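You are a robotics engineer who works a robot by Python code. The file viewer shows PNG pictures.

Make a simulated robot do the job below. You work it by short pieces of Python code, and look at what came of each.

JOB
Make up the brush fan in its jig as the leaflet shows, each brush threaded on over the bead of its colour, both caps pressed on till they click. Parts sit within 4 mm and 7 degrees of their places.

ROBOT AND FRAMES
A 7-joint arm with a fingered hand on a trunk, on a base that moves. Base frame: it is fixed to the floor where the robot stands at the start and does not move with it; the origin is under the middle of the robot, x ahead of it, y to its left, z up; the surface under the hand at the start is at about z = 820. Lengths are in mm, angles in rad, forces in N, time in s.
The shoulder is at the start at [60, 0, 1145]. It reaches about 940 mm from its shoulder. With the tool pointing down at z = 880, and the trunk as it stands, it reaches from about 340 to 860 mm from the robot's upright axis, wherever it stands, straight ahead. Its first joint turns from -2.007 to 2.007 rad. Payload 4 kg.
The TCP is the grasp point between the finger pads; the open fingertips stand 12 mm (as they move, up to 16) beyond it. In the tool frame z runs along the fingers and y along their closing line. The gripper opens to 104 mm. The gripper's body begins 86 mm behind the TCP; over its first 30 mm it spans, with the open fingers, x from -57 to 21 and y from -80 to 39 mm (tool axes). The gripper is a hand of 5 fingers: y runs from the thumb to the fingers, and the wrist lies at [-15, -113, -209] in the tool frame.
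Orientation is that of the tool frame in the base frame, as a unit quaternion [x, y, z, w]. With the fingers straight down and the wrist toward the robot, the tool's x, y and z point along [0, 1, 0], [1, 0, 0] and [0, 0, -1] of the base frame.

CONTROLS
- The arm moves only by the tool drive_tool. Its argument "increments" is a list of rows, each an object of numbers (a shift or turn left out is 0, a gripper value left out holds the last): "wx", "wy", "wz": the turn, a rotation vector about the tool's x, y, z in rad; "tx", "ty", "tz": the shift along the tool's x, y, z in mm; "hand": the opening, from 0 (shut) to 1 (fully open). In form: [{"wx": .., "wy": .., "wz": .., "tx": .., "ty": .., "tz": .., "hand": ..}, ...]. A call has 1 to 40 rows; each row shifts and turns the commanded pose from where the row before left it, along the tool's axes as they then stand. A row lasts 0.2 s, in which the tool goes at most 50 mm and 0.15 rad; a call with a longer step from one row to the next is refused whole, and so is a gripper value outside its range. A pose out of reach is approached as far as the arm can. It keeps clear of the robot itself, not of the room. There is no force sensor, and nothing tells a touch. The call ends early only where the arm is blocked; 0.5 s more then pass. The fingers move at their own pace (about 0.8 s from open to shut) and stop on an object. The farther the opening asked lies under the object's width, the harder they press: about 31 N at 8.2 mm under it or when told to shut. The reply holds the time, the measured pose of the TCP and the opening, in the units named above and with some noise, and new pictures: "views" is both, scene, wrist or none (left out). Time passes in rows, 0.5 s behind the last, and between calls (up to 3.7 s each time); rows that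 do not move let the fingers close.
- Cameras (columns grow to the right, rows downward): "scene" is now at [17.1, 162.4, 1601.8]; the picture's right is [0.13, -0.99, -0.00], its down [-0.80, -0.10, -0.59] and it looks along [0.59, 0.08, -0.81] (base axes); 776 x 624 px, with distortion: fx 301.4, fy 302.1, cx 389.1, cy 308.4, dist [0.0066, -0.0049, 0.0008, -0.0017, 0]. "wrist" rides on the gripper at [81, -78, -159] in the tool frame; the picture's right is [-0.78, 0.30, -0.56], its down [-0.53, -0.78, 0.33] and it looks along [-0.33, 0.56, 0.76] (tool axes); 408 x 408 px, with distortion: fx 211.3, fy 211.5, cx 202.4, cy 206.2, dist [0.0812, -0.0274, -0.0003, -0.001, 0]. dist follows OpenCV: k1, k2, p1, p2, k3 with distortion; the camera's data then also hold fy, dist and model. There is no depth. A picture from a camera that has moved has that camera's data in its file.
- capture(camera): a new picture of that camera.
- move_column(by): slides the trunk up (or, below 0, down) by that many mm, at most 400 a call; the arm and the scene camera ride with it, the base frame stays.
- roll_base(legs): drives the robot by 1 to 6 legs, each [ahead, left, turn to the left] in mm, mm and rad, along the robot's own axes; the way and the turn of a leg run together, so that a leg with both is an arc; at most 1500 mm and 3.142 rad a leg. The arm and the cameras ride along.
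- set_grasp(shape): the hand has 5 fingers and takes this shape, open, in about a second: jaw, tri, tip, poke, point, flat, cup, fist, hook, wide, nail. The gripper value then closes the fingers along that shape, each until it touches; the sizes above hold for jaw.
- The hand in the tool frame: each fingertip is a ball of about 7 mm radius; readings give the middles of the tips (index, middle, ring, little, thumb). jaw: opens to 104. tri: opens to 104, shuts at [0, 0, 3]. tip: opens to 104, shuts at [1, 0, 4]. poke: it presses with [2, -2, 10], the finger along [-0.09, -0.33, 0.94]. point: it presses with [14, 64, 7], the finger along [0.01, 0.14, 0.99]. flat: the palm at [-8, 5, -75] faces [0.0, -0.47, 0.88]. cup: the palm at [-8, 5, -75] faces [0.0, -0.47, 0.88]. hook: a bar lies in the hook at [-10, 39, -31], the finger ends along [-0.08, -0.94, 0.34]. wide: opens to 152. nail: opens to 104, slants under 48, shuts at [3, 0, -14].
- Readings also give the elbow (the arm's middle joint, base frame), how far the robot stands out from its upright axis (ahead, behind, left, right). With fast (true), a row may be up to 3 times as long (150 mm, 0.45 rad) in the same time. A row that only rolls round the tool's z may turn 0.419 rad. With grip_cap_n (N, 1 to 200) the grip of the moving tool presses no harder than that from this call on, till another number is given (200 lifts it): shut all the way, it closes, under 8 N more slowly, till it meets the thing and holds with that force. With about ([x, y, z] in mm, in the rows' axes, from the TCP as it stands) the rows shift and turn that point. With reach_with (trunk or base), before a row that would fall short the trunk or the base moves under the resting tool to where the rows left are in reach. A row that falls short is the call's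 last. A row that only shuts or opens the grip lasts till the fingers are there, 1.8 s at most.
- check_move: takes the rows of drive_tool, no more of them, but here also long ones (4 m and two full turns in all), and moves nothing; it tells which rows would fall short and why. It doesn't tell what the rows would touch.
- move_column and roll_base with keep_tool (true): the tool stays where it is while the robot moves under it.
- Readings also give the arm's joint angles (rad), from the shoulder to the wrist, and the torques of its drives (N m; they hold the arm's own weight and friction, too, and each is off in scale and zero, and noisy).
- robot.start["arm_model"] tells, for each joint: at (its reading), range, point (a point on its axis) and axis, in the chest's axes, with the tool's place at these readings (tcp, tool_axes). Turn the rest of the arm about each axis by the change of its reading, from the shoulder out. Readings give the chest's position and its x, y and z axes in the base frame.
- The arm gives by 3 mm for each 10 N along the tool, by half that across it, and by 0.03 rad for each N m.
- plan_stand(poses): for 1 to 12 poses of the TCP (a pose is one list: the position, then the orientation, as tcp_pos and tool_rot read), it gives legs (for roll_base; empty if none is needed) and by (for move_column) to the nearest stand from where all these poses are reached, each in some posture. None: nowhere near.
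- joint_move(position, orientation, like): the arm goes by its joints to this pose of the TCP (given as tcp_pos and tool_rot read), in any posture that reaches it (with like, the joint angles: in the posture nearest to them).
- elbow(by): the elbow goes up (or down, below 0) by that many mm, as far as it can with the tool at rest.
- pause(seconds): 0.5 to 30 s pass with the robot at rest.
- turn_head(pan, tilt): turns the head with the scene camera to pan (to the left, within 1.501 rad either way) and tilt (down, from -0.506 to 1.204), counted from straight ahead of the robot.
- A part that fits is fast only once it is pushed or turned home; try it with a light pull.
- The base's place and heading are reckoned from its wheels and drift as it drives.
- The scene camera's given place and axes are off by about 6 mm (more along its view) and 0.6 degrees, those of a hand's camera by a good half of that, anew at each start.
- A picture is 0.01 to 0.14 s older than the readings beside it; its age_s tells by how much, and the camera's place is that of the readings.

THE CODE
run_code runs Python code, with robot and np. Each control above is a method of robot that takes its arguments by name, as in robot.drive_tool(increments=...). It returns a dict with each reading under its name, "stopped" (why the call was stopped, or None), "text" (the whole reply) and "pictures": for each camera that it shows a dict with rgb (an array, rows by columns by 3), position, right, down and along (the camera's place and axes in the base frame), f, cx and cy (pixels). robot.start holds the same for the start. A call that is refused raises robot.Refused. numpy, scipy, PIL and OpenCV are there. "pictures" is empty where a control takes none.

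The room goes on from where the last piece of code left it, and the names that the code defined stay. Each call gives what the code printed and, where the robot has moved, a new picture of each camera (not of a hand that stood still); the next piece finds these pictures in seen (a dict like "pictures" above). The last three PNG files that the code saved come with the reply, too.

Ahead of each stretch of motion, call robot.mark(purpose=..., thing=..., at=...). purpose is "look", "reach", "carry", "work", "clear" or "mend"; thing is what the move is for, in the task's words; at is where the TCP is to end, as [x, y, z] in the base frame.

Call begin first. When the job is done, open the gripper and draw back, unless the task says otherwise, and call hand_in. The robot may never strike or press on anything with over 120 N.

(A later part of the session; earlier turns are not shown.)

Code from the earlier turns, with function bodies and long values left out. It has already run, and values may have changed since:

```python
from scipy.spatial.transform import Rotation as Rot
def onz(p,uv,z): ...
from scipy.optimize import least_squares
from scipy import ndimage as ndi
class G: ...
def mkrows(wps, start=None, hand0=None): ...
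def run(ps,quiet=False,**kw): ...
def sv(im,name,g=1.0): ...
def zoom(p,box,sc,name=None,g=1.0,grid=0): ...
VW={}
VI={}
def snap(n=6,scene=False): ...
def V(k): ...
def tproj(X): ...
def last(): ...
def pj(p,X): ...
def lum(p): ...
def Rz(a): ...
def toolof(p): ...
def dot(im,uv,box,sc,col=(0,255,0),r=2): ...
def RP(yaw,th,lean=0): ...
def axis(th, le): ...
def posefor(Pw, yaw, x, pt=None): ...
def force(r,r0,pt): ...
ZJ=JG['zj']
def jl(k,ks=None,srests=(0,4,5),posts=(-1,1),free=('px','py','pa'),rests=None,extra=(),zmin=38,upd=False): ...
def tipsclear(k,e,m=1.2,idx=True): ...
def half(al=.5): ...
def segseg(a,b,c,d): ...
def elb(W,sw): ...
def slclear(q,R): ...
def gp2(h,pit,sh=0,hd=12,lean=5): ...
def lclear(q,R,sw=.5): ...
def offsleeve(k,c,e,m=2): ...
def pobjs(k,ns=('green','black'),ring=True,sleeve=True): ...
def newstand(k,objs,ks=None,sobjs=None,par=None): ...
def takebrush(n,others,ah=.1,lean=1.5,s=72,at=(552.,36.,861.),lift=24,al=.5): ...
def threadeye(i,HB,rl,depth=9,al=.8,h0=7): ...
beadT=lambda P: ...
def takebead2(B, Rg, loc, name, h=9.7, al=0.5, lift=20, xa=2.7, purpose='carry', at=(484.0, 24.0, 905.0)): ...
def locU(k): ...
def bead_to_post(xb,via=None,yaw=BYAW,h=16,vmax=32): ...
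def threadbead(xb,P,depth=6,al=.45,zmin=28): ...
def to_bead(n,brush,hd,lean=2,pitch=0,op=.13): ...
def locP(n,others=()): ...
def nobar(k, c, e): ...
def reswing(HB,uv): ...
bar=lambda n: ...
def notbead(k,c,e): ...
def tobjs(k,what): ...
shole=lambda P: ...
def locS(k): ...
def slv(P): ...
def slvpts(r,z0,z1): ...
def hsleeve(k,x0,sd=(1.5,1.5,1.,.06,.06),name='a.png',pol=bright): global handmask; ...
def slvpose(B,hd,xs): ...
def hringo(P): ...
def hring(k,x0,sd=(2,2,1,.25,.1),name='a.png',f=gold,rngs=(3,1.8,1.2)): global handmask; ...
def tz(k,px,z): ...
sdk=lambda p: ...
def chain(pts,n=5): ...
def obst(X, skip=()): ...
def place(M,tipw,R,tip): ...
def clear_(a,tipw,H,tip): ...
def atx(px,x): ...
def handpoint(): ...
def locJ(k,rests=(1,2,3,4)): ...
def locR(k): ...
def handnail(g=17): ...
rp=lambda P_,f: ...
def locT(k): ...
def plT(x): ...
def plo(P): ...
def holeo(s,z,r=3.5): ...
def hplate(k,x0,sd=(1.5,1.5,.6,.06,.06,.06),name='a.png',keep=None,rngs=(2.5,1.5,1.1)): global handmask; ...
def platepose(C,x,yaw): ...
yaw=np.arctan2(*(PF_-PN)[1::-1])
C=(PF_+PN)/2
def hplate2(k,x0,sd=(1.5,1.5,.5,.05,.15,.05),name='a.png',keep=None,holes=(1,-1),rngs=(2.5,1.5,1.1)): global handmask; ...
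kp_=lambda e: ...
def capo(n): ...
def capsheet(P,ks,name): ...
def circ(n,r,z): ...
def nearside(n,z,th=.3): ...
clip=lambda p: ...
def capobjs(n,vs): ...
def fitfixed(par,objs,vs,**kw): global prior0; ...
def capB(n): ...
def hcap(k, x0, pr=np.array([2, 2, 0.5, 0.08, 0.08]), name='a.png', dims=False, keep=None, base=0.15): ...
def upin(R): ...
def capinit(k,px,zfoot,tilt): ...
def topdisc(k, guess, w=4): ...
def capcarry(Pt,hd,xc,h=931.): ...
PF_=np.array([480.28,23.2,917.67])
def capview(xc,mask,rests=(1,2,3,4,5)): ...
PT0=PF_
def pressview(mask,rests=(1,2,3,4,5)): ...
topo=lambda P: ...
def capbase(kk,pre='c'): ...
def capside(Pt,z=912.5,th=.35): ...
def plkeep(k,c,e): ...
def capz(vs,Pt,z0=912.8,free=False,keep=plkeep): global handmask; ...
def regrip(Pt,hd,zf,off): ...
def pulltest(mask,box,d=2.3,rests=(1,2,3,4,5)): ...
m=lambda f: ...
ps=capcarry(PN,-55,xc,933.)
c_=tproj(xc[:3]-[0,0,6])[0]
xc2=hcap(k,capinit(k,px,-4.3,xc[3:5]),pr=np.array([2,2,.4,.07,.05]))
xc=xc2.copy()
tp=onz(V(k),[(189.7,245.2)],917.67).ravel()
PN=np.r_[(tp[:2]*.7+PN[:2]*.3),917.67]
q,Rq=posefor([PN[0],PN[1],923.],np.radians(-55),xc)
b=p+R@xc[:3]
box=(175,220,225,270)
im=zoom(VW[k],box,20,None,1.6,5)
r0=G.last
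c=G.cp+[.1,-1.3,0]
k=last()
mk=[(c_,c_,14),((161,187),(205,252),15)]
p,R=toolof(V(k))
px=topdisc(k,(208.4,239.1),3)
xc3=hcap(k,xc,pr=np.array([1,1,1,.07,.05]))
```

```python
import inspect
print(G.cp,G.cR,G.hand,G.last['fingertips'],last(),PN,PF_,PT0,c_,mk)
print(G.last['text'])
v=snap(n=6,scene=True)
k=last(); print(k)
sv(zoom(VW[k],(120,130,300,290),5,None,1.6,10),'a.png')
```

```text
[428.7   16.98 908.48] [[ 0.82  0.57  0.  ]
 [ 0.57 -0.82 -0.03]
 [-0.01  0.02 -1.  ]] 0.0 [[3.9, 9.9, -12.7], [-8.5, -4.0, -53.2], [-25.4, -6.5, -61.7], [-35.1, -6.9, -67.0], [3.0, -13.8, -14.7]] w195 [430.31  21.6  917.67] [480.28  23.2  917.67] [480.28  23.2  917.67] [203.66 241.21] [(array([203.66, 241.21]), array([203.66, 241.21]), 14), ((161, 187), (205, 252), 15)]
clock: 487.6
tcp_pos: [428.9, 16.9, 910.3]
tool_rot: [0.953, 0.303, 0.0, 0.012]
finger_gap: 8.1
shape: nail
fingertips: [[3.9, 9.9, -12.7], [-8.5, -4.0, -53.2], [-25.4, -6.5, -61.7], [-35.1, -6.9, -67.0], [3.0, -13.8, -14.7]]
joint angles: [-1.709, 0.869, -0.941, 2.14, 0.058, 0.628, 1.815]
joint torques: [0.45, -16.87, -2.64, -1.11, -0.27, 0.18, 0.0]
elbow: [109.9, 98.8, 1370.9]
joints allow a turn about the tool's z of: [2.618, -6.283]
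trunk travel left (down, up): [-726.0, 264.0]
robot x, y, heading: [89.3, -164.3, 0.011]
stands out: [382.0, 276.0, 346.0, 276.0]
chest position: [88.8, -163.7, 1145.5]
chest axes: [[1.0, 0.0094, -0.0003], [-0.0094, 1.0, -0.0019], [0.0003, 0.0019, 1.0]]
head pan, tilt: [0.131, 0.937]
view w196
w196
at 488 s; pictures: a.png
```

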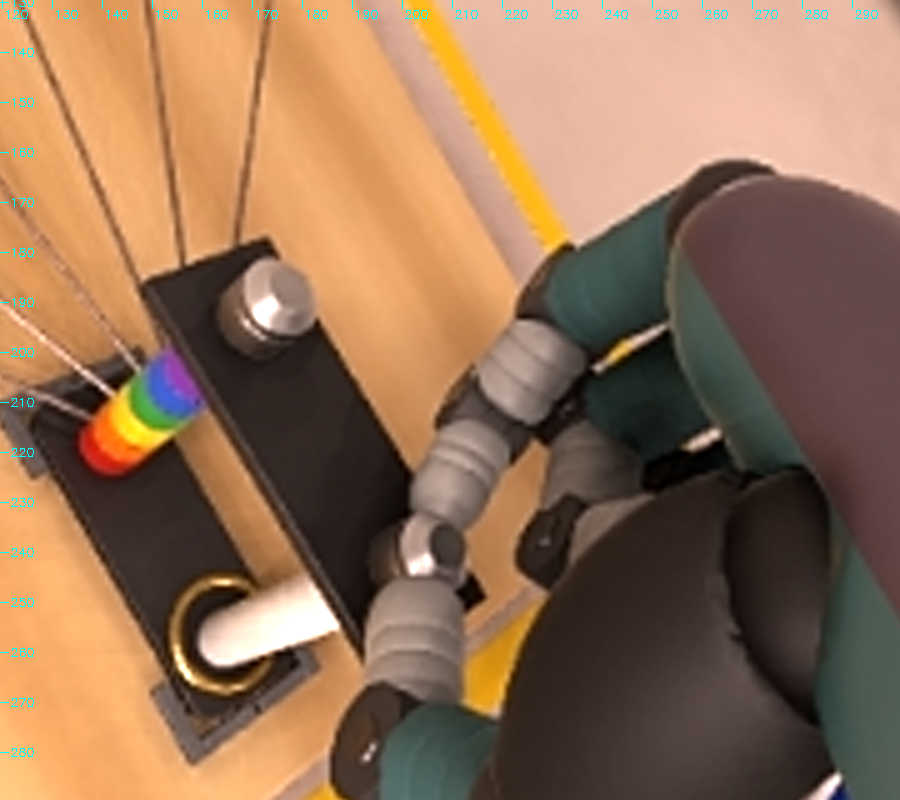

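```python
for cp,cR,r in G.log[-20:]:
    print(r['clock'],np.round(cp,1),np.round(Rot.from_matrix(cR).as_euler('zyx',degrees=True),1),r['finger_gap'],r['fingertips'][::4])
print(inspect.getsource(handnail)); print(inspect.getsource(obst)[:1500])
```

```text
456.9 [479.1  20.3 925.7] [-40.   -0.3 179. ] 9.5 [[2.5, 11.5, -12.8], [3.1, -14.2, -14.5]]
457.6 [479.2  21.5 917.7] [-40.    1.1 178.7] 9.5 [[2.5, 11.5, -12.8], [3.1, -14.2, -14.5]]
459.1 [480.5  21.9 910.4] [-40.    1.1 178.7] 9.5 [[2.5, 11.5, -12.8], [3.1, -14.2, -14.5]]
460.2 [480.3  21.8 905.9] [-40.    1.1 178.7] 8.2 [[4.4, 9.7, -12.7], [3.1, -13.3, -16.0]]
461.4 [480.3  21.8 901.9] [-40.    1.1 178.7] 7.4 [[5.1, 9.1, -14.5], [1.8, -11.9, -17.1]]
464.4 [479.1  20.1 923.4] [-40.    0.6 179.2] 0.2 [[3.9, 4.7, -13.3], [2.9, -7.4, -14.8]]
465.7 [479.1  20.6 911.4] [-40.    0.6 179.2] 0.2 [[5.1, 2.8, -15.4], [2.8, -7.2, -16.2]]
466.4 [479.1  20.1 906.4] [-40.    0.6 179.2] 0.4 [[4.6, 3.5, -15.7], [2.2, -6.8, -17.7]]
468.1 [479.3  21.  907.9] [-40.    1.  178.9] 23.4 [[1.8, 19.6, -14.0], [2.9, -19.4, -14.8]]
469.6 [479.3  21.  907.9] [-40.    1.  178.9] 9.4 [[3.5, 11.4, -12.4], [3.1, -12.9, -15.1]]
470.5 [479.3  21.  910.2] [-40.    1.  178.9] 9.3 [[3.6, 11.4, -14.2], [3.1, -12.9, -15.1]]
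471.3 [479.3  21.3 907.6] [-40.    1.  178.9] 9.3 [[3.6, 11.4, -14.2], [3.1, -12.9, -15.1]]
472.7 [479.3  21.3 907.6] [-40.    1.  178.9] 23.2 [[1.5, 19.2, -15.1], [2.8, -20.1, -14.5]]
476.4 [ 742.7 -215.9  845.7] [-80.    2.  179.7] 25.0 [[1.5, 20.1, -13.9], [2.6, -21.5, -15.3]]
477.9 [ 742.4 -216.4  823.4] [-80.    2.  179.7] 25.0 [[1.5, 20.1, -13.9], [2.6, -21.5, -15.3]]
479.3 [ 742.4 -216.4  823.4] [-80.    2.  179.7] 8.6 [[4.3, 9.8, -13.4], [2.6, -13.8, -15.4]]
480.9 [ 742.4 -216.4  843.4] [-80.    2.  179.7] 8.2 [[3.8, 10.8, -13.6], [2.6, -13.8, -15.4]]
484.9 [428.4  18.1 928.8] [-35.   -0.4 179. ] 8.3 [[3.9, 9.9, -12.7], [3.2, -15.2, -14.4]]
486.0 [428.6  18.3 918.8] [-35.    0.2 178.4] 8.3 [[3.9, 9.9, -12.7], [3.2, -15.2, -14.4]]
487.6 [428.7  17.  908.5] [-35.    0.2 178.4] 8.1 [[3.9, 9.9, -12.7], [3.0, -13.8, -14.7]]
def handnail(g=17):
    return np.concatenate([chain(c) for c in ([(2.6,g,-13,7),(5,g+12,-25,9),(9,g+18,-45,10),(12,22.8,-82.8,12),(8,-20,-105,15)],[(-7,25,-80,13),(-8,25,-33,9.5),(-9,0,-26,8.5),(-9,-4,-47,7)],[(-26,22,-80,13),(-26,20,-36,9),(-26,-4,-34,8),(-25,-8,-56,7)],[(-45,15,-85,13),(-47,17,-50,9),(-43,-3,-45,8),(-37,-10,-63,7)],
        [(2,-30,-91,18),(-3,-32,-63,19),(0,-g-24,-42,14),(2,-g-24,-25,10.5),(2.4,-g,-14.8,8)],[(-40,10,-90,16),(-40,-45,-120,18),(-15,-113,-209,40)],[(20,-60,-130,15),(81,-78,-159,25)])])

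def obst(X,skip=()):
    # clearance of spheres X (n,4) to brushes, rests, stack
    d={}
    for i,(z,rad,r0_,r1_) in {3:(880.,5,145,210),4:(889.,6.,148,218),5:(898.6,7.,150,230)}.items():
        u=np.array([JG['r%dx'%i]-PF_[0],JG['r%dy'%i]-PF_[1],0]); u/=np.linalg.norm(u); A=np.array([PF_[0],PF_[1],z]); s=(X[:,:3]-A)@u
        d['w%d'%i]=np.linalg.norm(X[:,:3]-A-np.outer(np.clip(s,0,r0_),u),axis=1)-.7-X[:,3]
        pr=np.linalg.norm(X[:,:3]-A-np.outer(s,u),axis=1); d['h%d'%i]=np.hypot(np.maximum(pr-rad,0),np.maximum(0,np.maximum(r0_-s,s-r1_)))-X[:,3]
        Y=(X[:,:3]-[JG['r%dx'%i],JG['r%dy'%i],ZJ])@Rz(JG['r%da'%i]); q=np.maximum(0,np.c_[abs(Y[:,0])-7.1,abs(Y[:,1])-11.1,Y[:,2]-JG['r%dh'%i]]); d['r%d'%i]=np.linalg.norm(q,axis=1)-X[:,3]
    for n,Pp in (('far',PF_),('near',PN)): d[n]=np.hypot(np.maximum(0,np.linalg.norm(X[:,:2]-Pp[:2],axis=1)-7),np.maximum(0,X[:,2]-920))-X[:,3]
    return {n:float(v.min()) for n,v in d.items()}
at 488 s; pictures: none, as the robot has not moved
```

```python
k=last(); VI[k]['mask']=mk; P=jl(k,rests=(2,3,4,5),posts=(),free=())
p,R=toolof(V(k)); off=np.array([0.2,1.3,0.4])
PT0=PN
Rq=RP(np.radians(-55),0,np.radians(1)); qh=np.array([PN[0],PN[1],927.3+4])-Rq@[3.4,-1.3,-7.4]-off
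print(qh,G.cp)
robot.mark(purpose='work',thing='cap',at=[float(x) for x in qh-[0,0,17]])
c=G.cp.copy(); R0=G.cR.copy()
r=run([(c+[0,0,.6],R0,.17),(c+[0,0,3],R0,.17),(c+[0,0,7],R0,.17),(np.r_[c[:2],c[2]+13],Rq,.17),(qh,Rq,.17),(qh,Rq,0.)],grip_cap_n=15)
print(r['fingertips'])
mk2=[(c_,c_,14),((161,187),(205,252),15)]
```

```text
tcp [428.93  18.25 909.27] -cmd [0.23 1.27 0.79] dv [ 1.52  0.1  -0.24 -0.12 -1.29 -2.4 ] {} rms 0.43 far post [480.19  23.67 917.67]
[428.14  17.18 923.52] [428.7   16.98 908.48]
t 491.1 stop None tcp [428.1, 15.6, 924.3] gap 0.0 q [-1.737, 0.833, -0.977, 2.152, 0.04, 0.648, 1.813] tq [-0.08, -17.43, -3.18, -1.69, -0.5, 0.19, 0.04]
   meas-cmd [-0.04 -1.58  0.78] rot [-0.48 -3.01  2.92] mrad; chest [88.9, -163.7, 1145.4]
[[3.9, 4.7, -13.2], [-9.2, -4.1, -46.5], [-24.2, -7.1, -55.9], [-37.3, -9.3, -62.6], [2.5, -7.0, -15.1]]
at 491 s; pictures: scene, wrist
```

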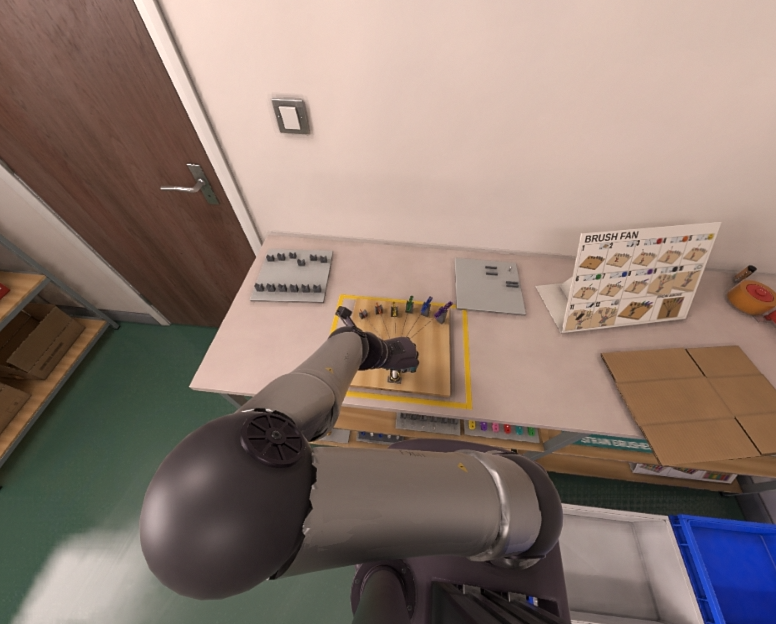

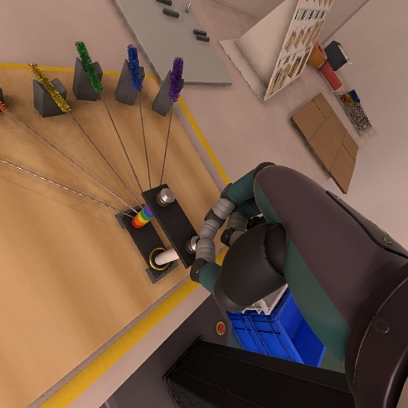

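```python
mk2=[((192,243),(192,243),14),((160,192),(195,255),15)]
k=pressview(mk2,rests=(2,3,4,5)); print(PN)
```

```text
view w197
tcp [428.36  17.72 922.82] -cmd [ 0.21  0.54 -0.7 ] dv [ 0.4   1.13  0.49 -0.39 -0.52 -2.15] {} rms 0.42 far post [480.19  23.67 917.67]
press point [430.2   20.6  930.26]
[430.31  21.6  917.67]
at 491 s; pictures: b.png
```

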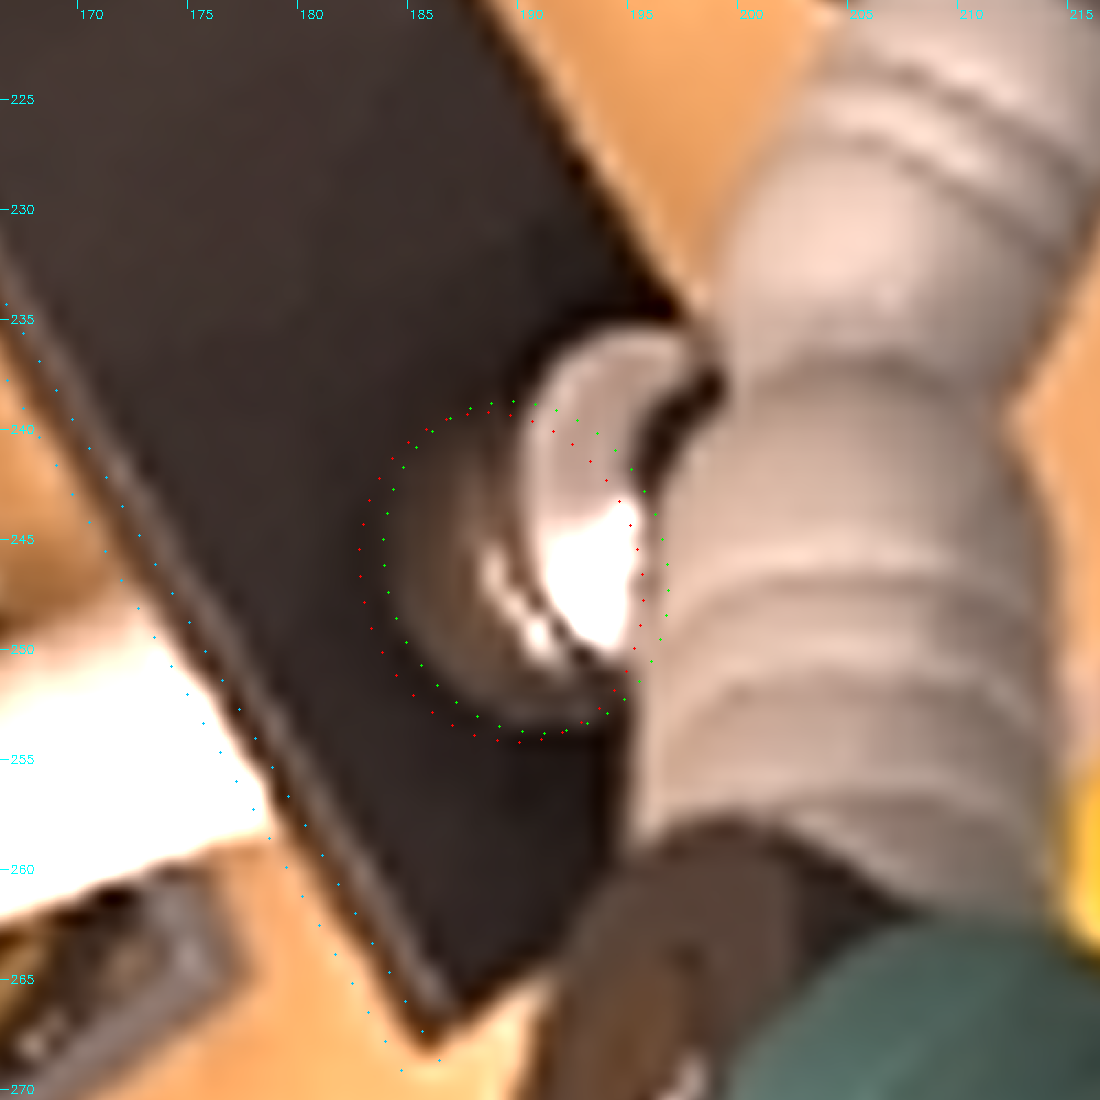

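```python
r0=G.last; kA=k; c=G.cp+[0,.7,0]; cH=c.copy()
r=run([(c-[0,0,d],Rq,0.) for d in (2.5,5,7.5,10,12.5)],grip_cap_n=15)
print(force(r,r0,(3,-1,-8)),r['fingertips'][::4])
mk2=[((197,243),(197,243),14),((160,188),(200,255),15)]
kB=pressview(mk2,rests=(2,3,4,5))
```

```text
t 492.8 stop None tcp [428.6, 16.4, 918.1] gap 0.0 q [-1.724, 0.852, -0.96, 2.147, 0.051, 0.632, 1.819] tq [0.37, -14.19, -0.83, -0.47, 0.29, -0.34, -0.14]
   meas-cmd [ 0.46 -1.48  7.08] rot [ 2.63 -6.25  1.05] mrad; chest [86.9, -163.5, 1146.9]
(array([-3.1 ,  0.95, 16.05]), 5.72506041223101) [[4.9, 3.1, -15.1], [2.6, -6.8, -15.5]]
view w198
tcp [428.66  18.46 917.08] -cmd [0.52 0.59 6.05] dv [ 1.45  0.02  0.25 -0.5  -1.   -2.16] {} rms 0.43 far post [480.19  23.67 917.67]
press point [430.51  22.23 925.67]
at 493 s; pictures: scene, wrist, b.png
```

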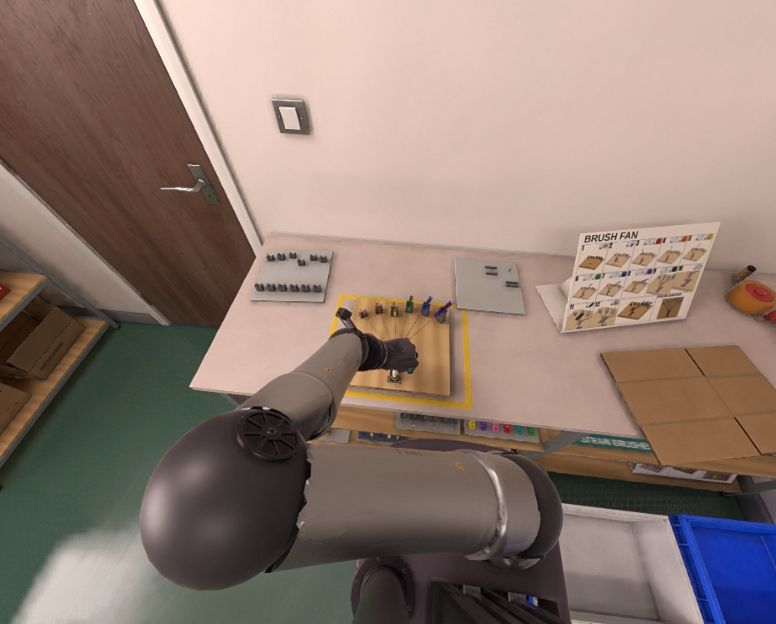

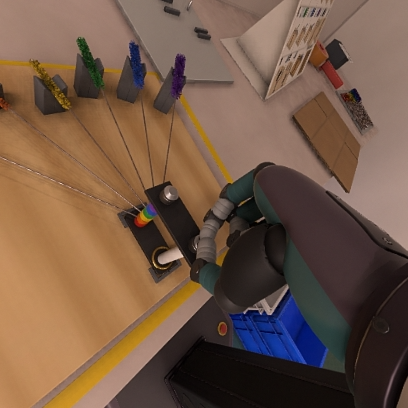

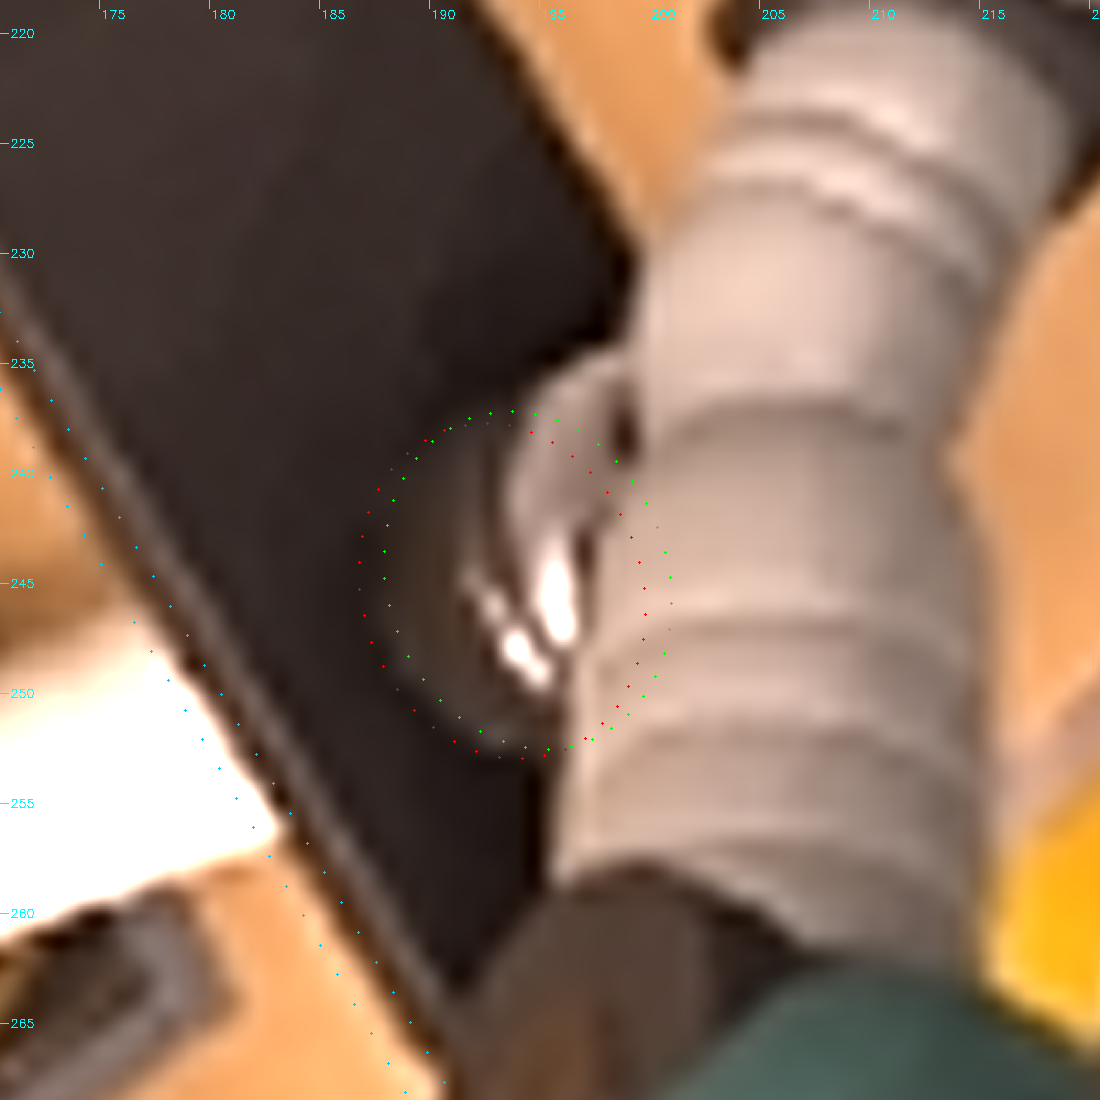

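```python
c=G.cp.copy()
r=run([(c-[0,.25,2.5],Rq,0.),(c-[0,.4,5],Rq,0.),(c-[0,.5,6.5],Rq,0.)],grip_cap_n=15)
print(force(r,r0,(3,-1,-8)),r['fingertips'][::4])
kC=pressview(mk2,rests=(2,3,4,5))
def plkeepN(k,c,e):
    X=(onz(c,e,910).reshape(-1,3)-C*[1,1,0])@Rz(yaw); return tipsclear(k,e,2)&(((X[:,0]>36)&(abs(X[:,1])<12))|((X[:,1]<-12)&(X[:,0]>33))|((X[:,1]>12)&(X[:,0]<10)&(X[:,0]>-15))|((X[:,1]>12)&(X[:,0]<-31)))
for kk in (kA,kB,kC):
    try:
        P=capz([kk],PN,z0=913.3,keep=plkeepN); print(kk,P['z'+kk])
    except Exception as e: print(e)
```

```text
t 493.7 stop None tcp [428.5, 16.2, 915.8] gap 2.4 q [-1.721, 0.857, -0.956, 2.149, 0.054, 0.623, 1.82] tq [1.48, -11.27, 1.53, 1.08, 1.06, -0.63, -0.44]
   meas-cmd [ 0.36 -1.18 11.28] rot [ 5.75 -9.46  1.09] mrad; chest [87.8, -164.4, 1146.1]
(array([-5.52,  2.64, 31.94]), 29.203177386735998) [[5.0, 3.2, -16.6], [2.4, -7.3, -17.6]]
view w199
tcp [428.59  18.1  915.62] -cmd [ 0.44  0.72 11.1 ] dv [ 1.52  1.86  0.04  0.51 -1.16 -0.8 ] {} rms 0.42 far post [480.19  23.67 917.67]
press point [430.21  22.   926.02]
{'zw197': 914.723} rms 0.755956879638331
w197 dv [ 0.7   1.22  1.16 -0.46 -0.75 -2.17] [428.68  17.8  923.49]
w197 914.7232934141377
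{'zw198': 913.388} rms 0.8376932351697441
w198 dv [ 2.03 -0.    0.45 -0.58 -1.24 -2.17] [429.27  18.43 917.28]
w198 913.3878614740916
{'zw199': 913.056} rms 0.7569917097756985
w199 dv [ 1.97  1.94  0.53  0.44 -1.42 -0.83] [429.08  18.17 916.12]
w199 913.0559715307506
at 494 s; pictures: scene, wrist, b.png
```

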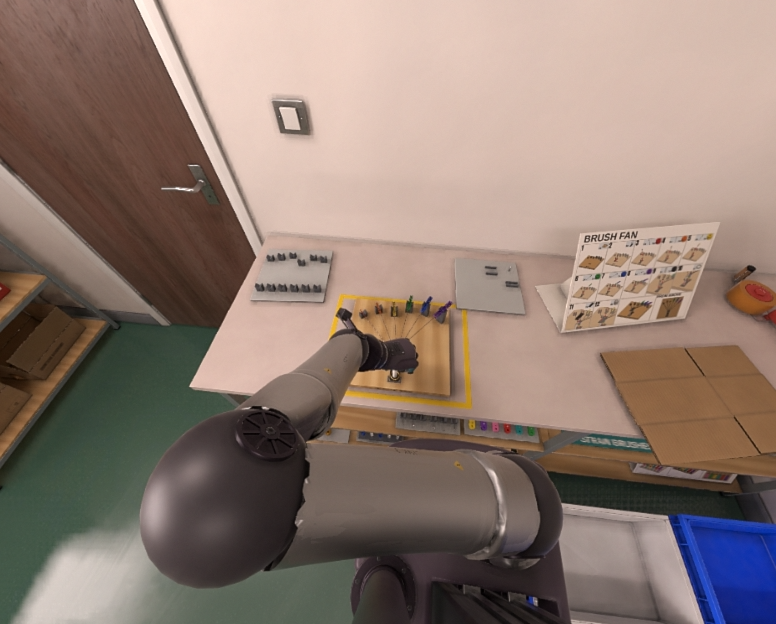

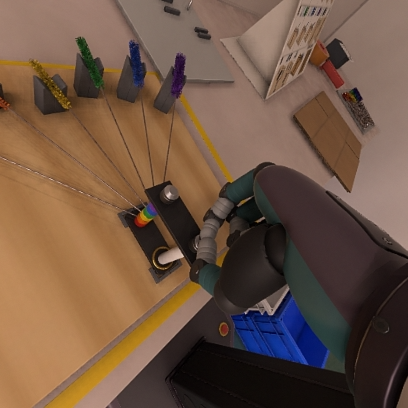

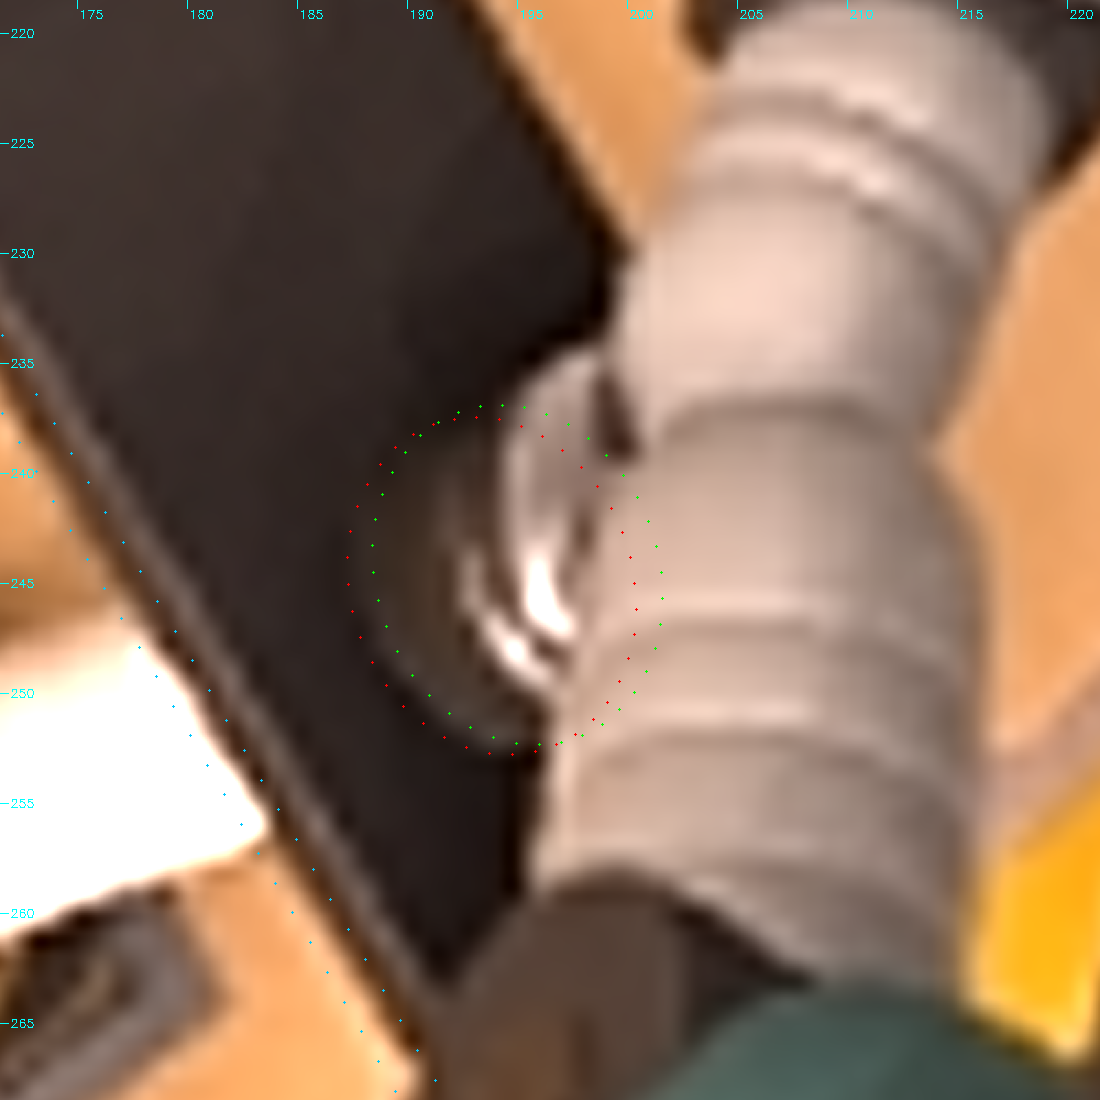

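```python
off=np.array([0.25,1.0,0.3])
Rq2=RP(np.radians(-55),0,np.radians(1.5)); qg=np.array([PN[0],PN[1],912.8])-Rq2@[2.7,-1.,-5.2]-off
robot.mark(purpose='work',thing='cap',at=[float(x) for x in qg])
qg=regrip(PN,-55,912.8,off); print(qg,G.last['fingertips'][::4])
snap(n=8); k=last(); VI[k]['mask']=mk; P=jl(k,rests=(2,3,4,5),posts=(),free=())
p,R=toolof(V(k)); print('cap foot in hand (model)',R.T@(np.array([PN[0],PN[1],912.8])-p))
x=hcap(k,np.r_[R.T@(np.array([PN[0],PN[1],912.8])-p),0,0])
```

```text
t 495.4 stop None tcp [429.8, 16.4, 908.5] gap 22.6 q [-1.716, 0.878, -0.942, 2.142, 0.061, 0.623, 1.822] tq [0.0, -17.44, -3.09, -1.14, -0.41, 0.13, 0.08]
   meas-cmd [ 1.3  -1.72  1.17] rot [-2.88 -1.01  2.89] mrad; chest [89.5, -163.7, 1145.2]
[428.5   18.12 907.33] [[2.6, 17.9, -14.0], [3.6, -20.1, -14.6]]
view w200
tcp [429.52  18.96 908.82] -cmd [1.02 0.84 1.5 ] dv [ 1.14  1.35 -1.   -0.15 -1.64 -3.  ] {} rms 0.42 far post [480.19  23.67 917.67]
cap foot in hand (model) [ 2.17 -1.59 -4.02]
w200 cap foot in hand [ 1.4  -1.87 -4.14] pitch,lean [-3.34  3.6 ] dims [ 6.8   9.73  3.8  13.43] sd [0.43 0.42 0.49 1.53 1.58]
at 495 s; pictures: scene, wrist, a.png
```

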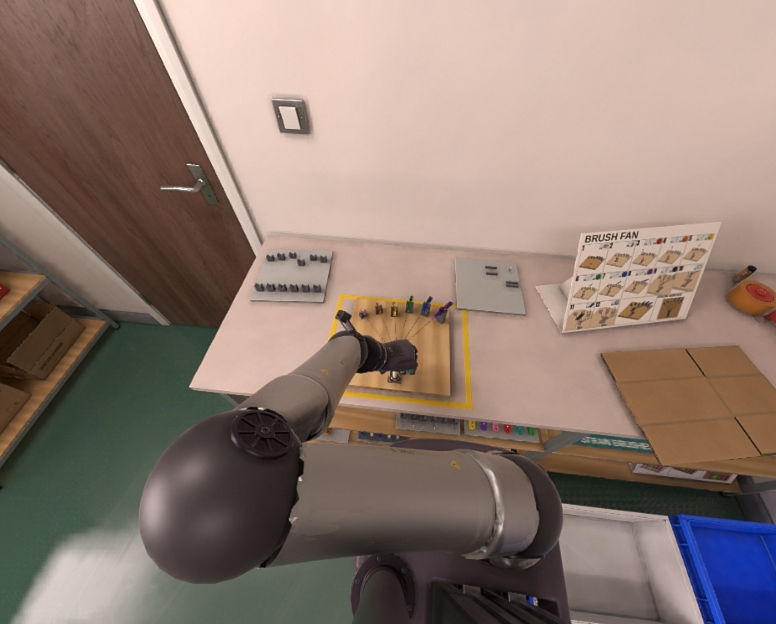

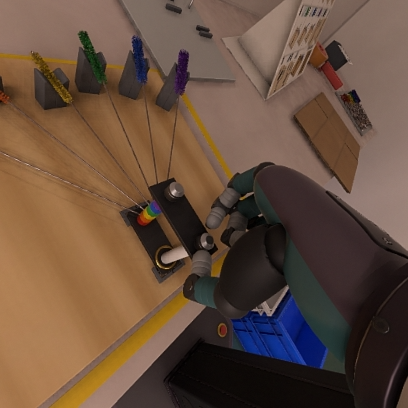

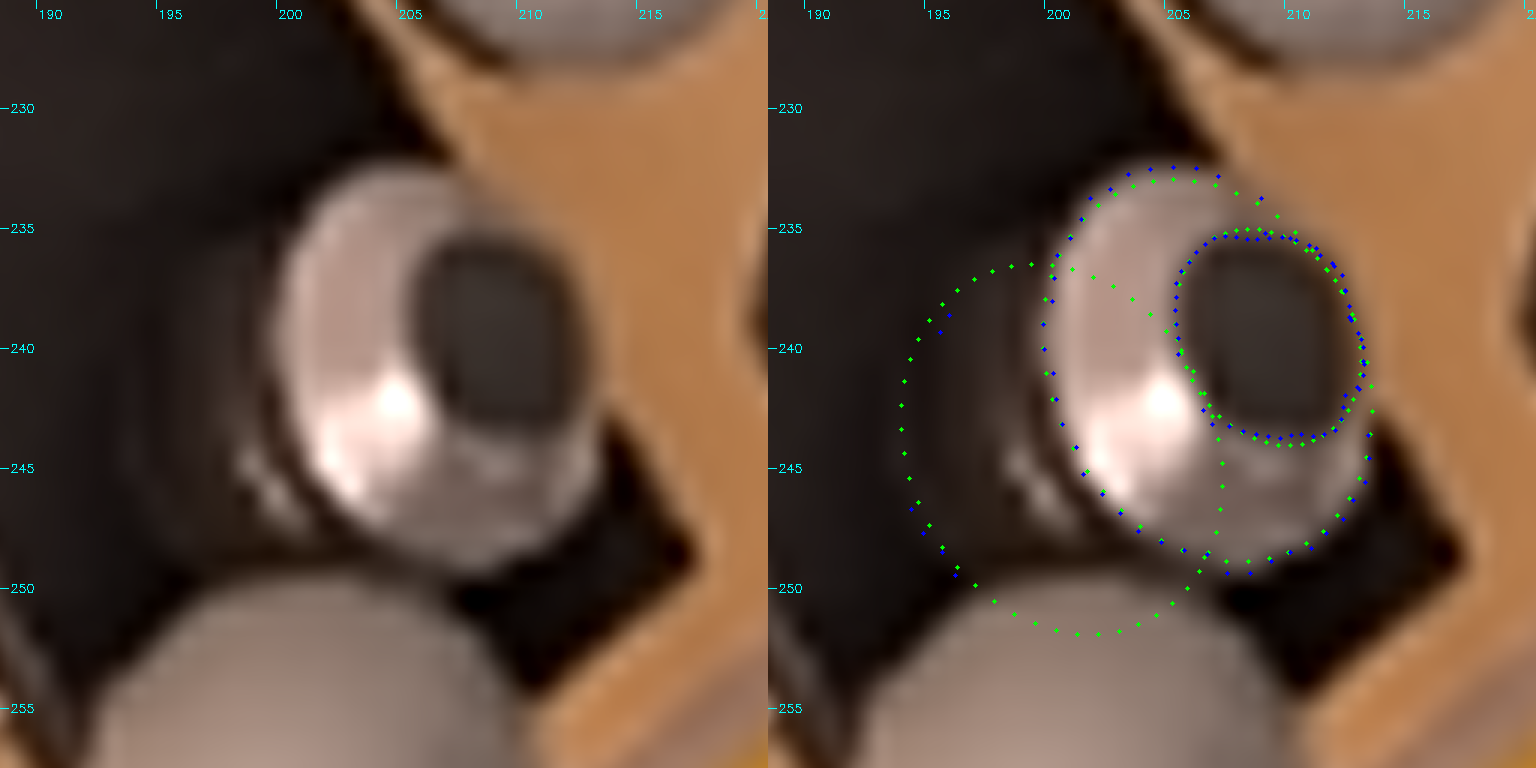

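```python
d=G.cR@np.array([-0.9,-0.6,1.3]); print(d)
run([(G.cp+d,G.cR,.22)],grip_cap_n=15)
k1,k2,cB=pulltest(mk,(120,165,235,285),d=2.3,rests=(2,3,4,5))
```

```text
[-1.06 -0.05 -1.32]
t 495.9 stop None tcp [429.5, 16.4, 906.4] gap 22.6 q [-1.716, 0.88, -0.941, 2.142, 0.065, 0.62, 1.824] tq [0.24, -17.49, -3.09, -1.06, -0.41, 0.14, 0.08]
   meas-cmd [ 2.06 -1.67  0.39] rot [-2.88 -1.01  2.89] mrad; chest [89.5, -163.7, 1145.2]
t 497.4 stop None tcp [429.3, 16.4, 906.0] gap 9.8 q [-1.716, 0.881, -0.939, 2.142, 0.065, 0.62, 1.826] tq [-0.26, -18.75, -3.51, -1.26, -0.55, 0.27, 0.01]
   meas-cmd [ 1.86 -1.67 -0.01] rot [-2.88 -1.01  2.89] mrad; chest [89.4, -163.7, 1145.2]
[[2.9, 10.6, -14.6], [-8.9, -4.1, -52.9], [-25.0, -7.1, -60.9], [-35.7, -6.5, -68.0], [1.8, -14.0, -14.7]]
view w201
t 498.2 stop None tcp [428.7, 15.1, 908.8] gap 8.5 q [-1.719, 0.876, -0.942, 2.143, 0.063, 0.623, 1.824] tq [-0.59, -18.93, -3.58, -1.09, -0.59, 0.36, 0.08]
   meas-cmd [ 1.26 -2.97  0.49] rot [2.84 0.8  2.91] mrad; chest [89.5, -163.7, 1145.2]
(array([ 0.5 , -0.01, -1.12]), 1.4017077325316816) [[4.5, 10.7, -13.1], [1.8, -14.0, -14.7]]
view w202
tcp [428.54  18.75 906.71] -cmd [ 1.1   0.68 -1.61] dv [ 1.75  2.15  0.18 -0.18 -1.42 -1.75] {} rms 0.46 far post [480.19  23.67 917.67]
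tcp [428.1   18.57 908.41] -cmd [0.67 0.5  0.09] dv [ 0.86  1.54  0.58  0.18 -0.97 -1.94] {} rms 0.44 far post [480.19  23.67 917.67]
at 498 s; pictures: scene, wrist, a.png, b.png
```

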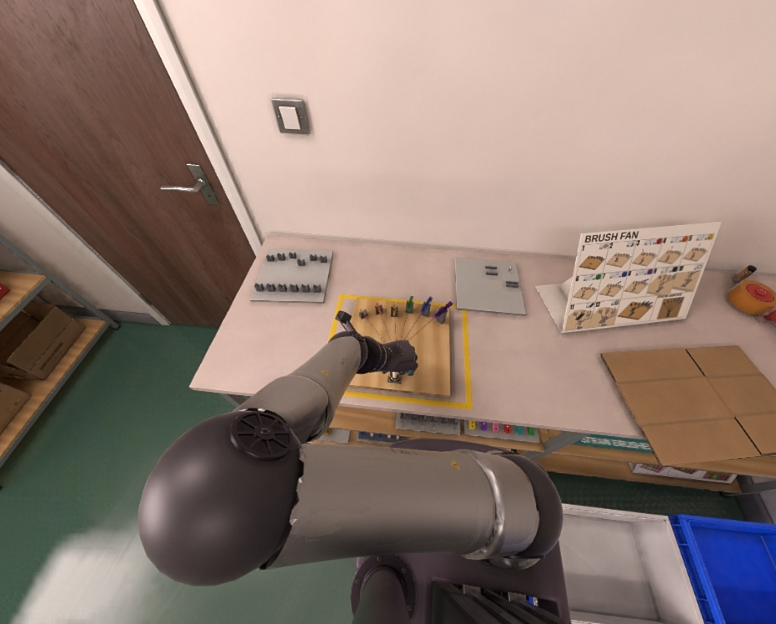

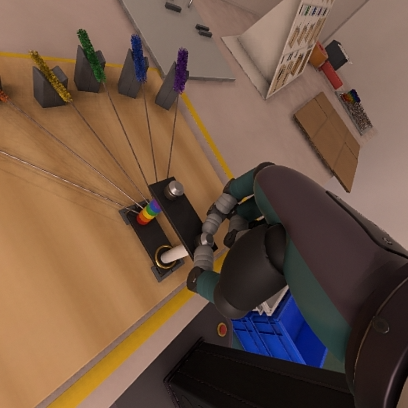

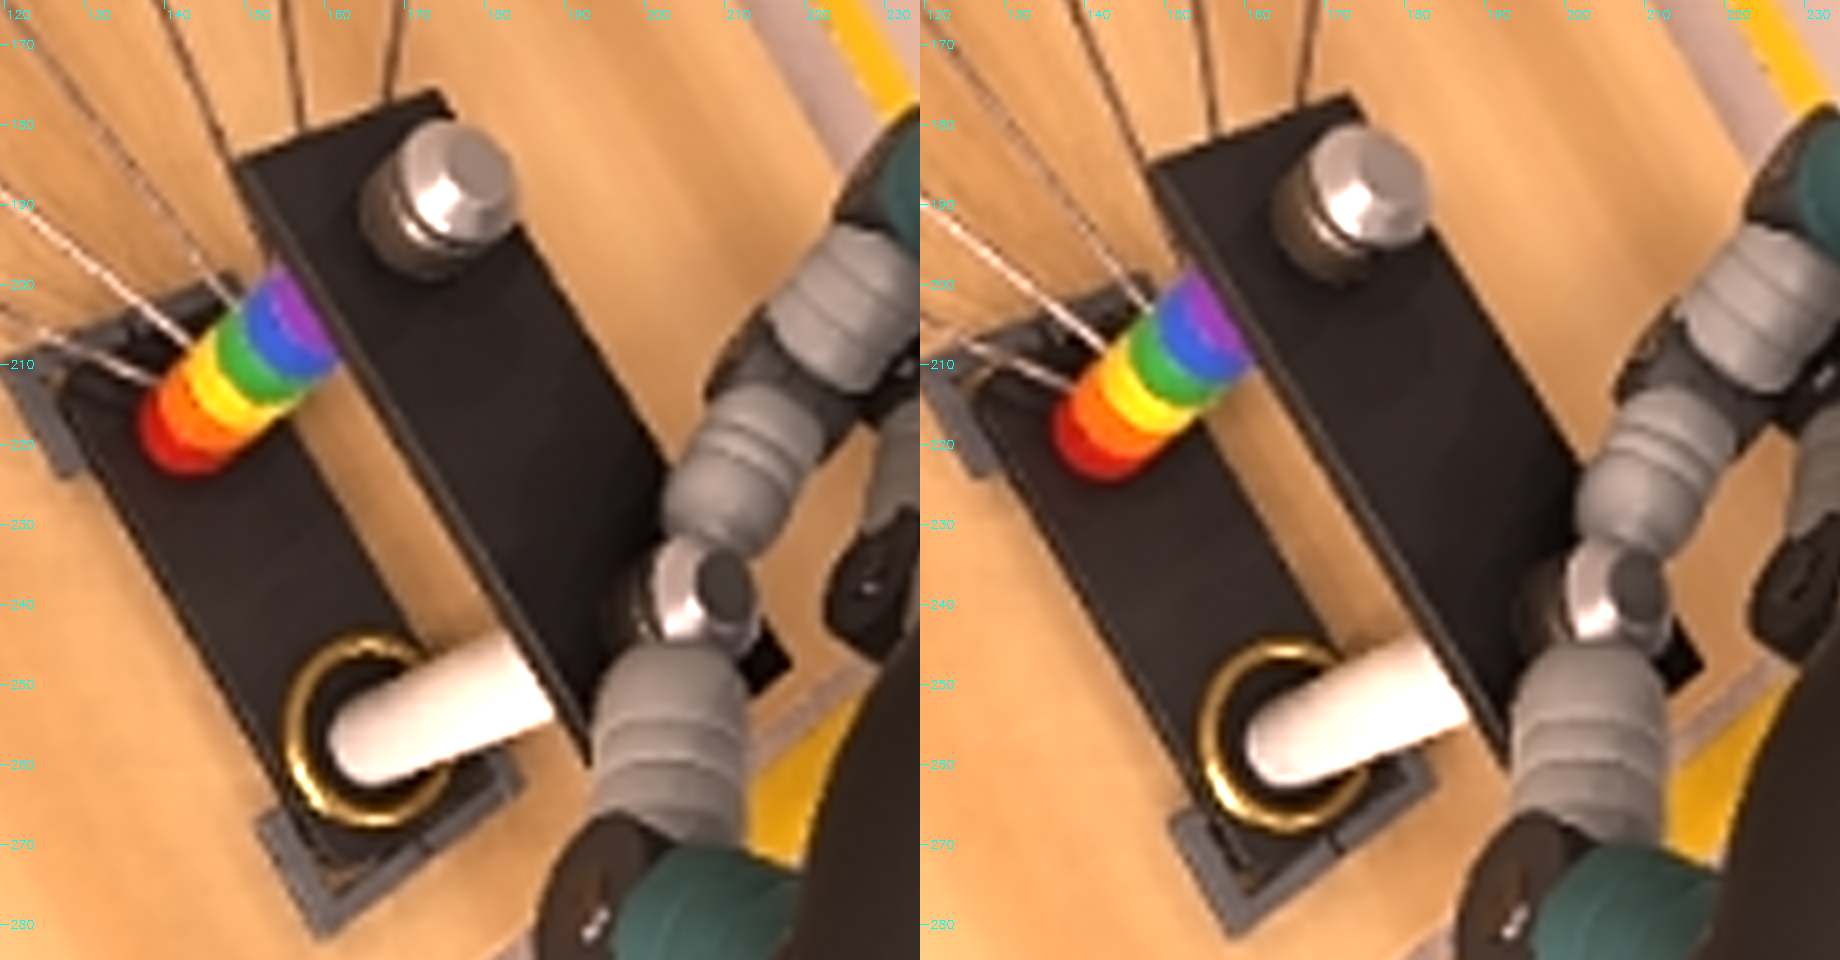

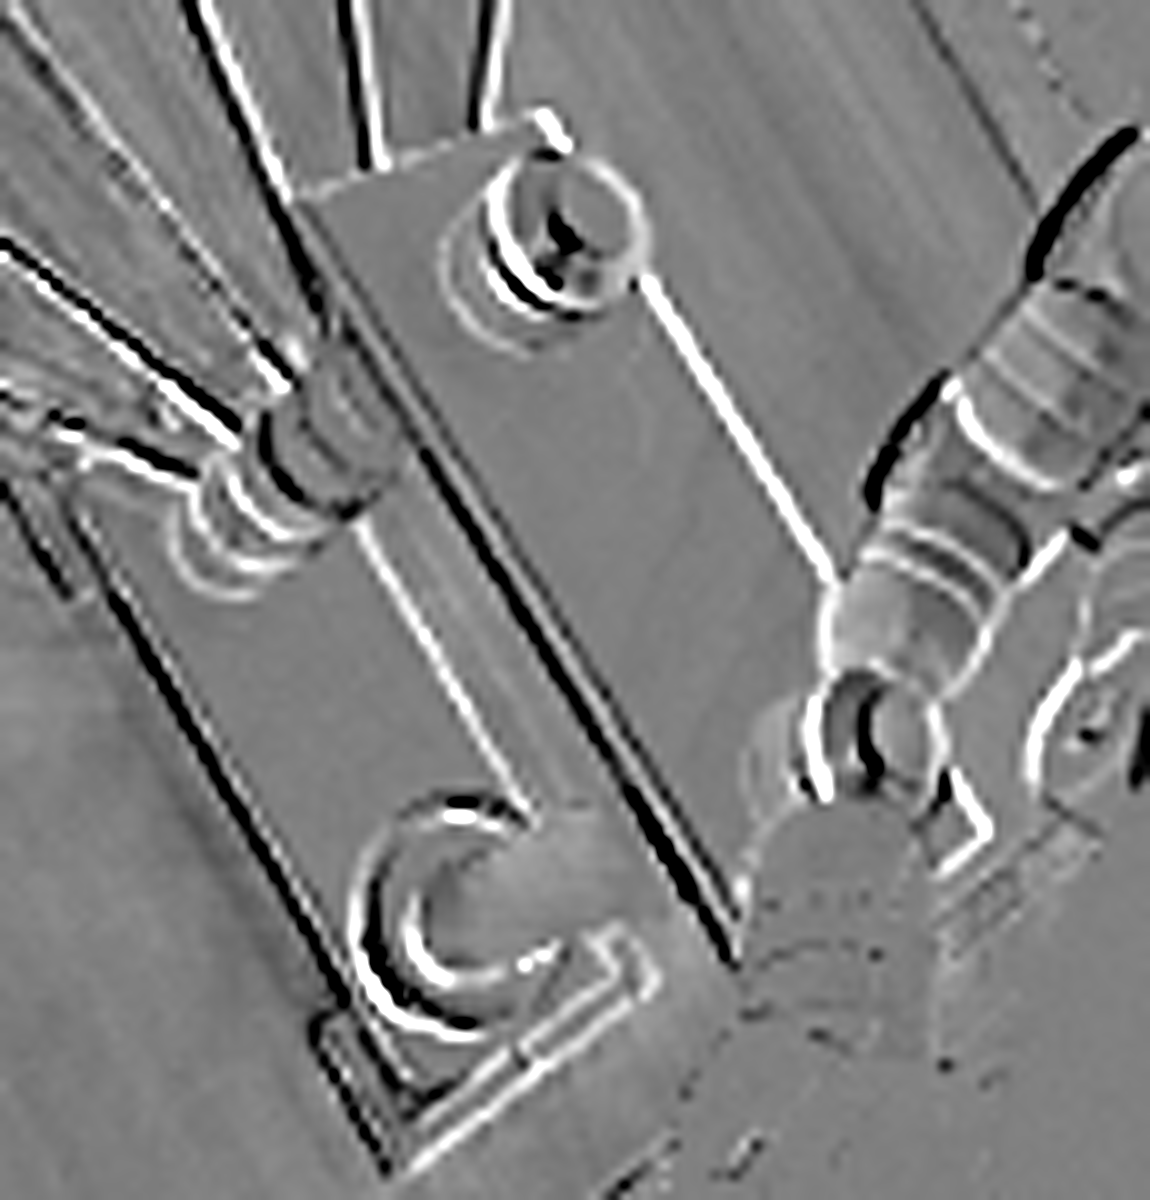

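```python
def shift(ka,kb,box,mask=None):
    A=lum(VW[ka]).astype(np.float32); B=lum(VW[kb]).astype(np.float32)
    ys,xs=np.mgrid[box[1]:box[3],box[0]:box[2]]
    if mask is not None:
        m=mask(xs,ys); xs,ys=xs[m],ys[m]
    xs=xs.ravel();ys=ys.ravel()
    a=np.sqrt(A[ys,xs]+1)
    Bs=np.sqrt(B+1)
    f=lambda x: x[2]*ndi.map_coordinates(Bs,[ys+x[1],xs+x[0]],order=3)-a
    r=least_squares(f,[0,0,1.],loss='soft_l1',f_scale=.3,diff_step=None,x_scale=[1,1,.1],jac='3-point'); return r.x
for nm,b in {'far cap':(163,179,185,200),'near cap':(198,233,214,244),'plate corner near':(213,243,221,252),'plate corner far':(147,181,156,192),'ring':(153,242,170,270),'nest near':(150,270,170,284),'nest far':(119,206,131,226),'beads':(135,205,155,225)}.items():
    print(nm,shift(k1,k2,b))
for nm,X in {'far cap':[PF_[0],PF_[1],922],'near cap':[PN[0],PN[1],924],'plate corner near':C*[1,1,0]+Rz(yaw)@[-39,-14,912],'plate corner far':C*[1,1,0]+Rz(yaw)@[39,14,912],'ring':[PN[0],PN[1]+8,ZJ+5],'nest near':C*[1,1,0]+Rz(yaw)@[-42,16,ZJ+3],'nest far':C*[1,1,0]+Rz(yaw)@[42,16,ZJ+3]}.items():
    X=np.array([X],float); print(nm,'static ->',pj(V(k2),X)[0]-pj(V(k1),X)[0],' per mm up',pj(V(k2),X+[0,0,1])[0]-pj(V(k2),X)[0])
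```

```text
far cap [-0.97  0.46  0.99]
near cap [-0.82  0.19  0.99]
plate corner near [-0.88  0.1   0.97]
plate corner far [-0.79  0.42  0.99]
ring [-0.57  0.41  0.99]
nest near [-1.12 -0.08  0.98]
nest far [-0.77  0.38  0.98]
beads [-0.71  0.48  0.99]
far cap static -> [-1.37  0.47]  per mm up [ 0.56 -0.5 ]
near cap static -> [-1.6   0.14]  per mm up [ 0.7  -0.29]
plate corner near static -> [-1.51  0.05]  per mm up [ 0.68 -0.23]
plate corner far static -> [-1.22  0.5 ]  per mm up [ 0.45 -0.53]
ring static -> [-0.96 -0.05]  per mm up [ 0.39 -0.16]
nest near static -> [-0.99 -0.16]  per mm up [ 0.4 -0.1]
nest far static -> [-0.8   0.21]  per mm up [ 0.27 -0.32]
at 498 s; pictures: none, as the robot has not moved
```

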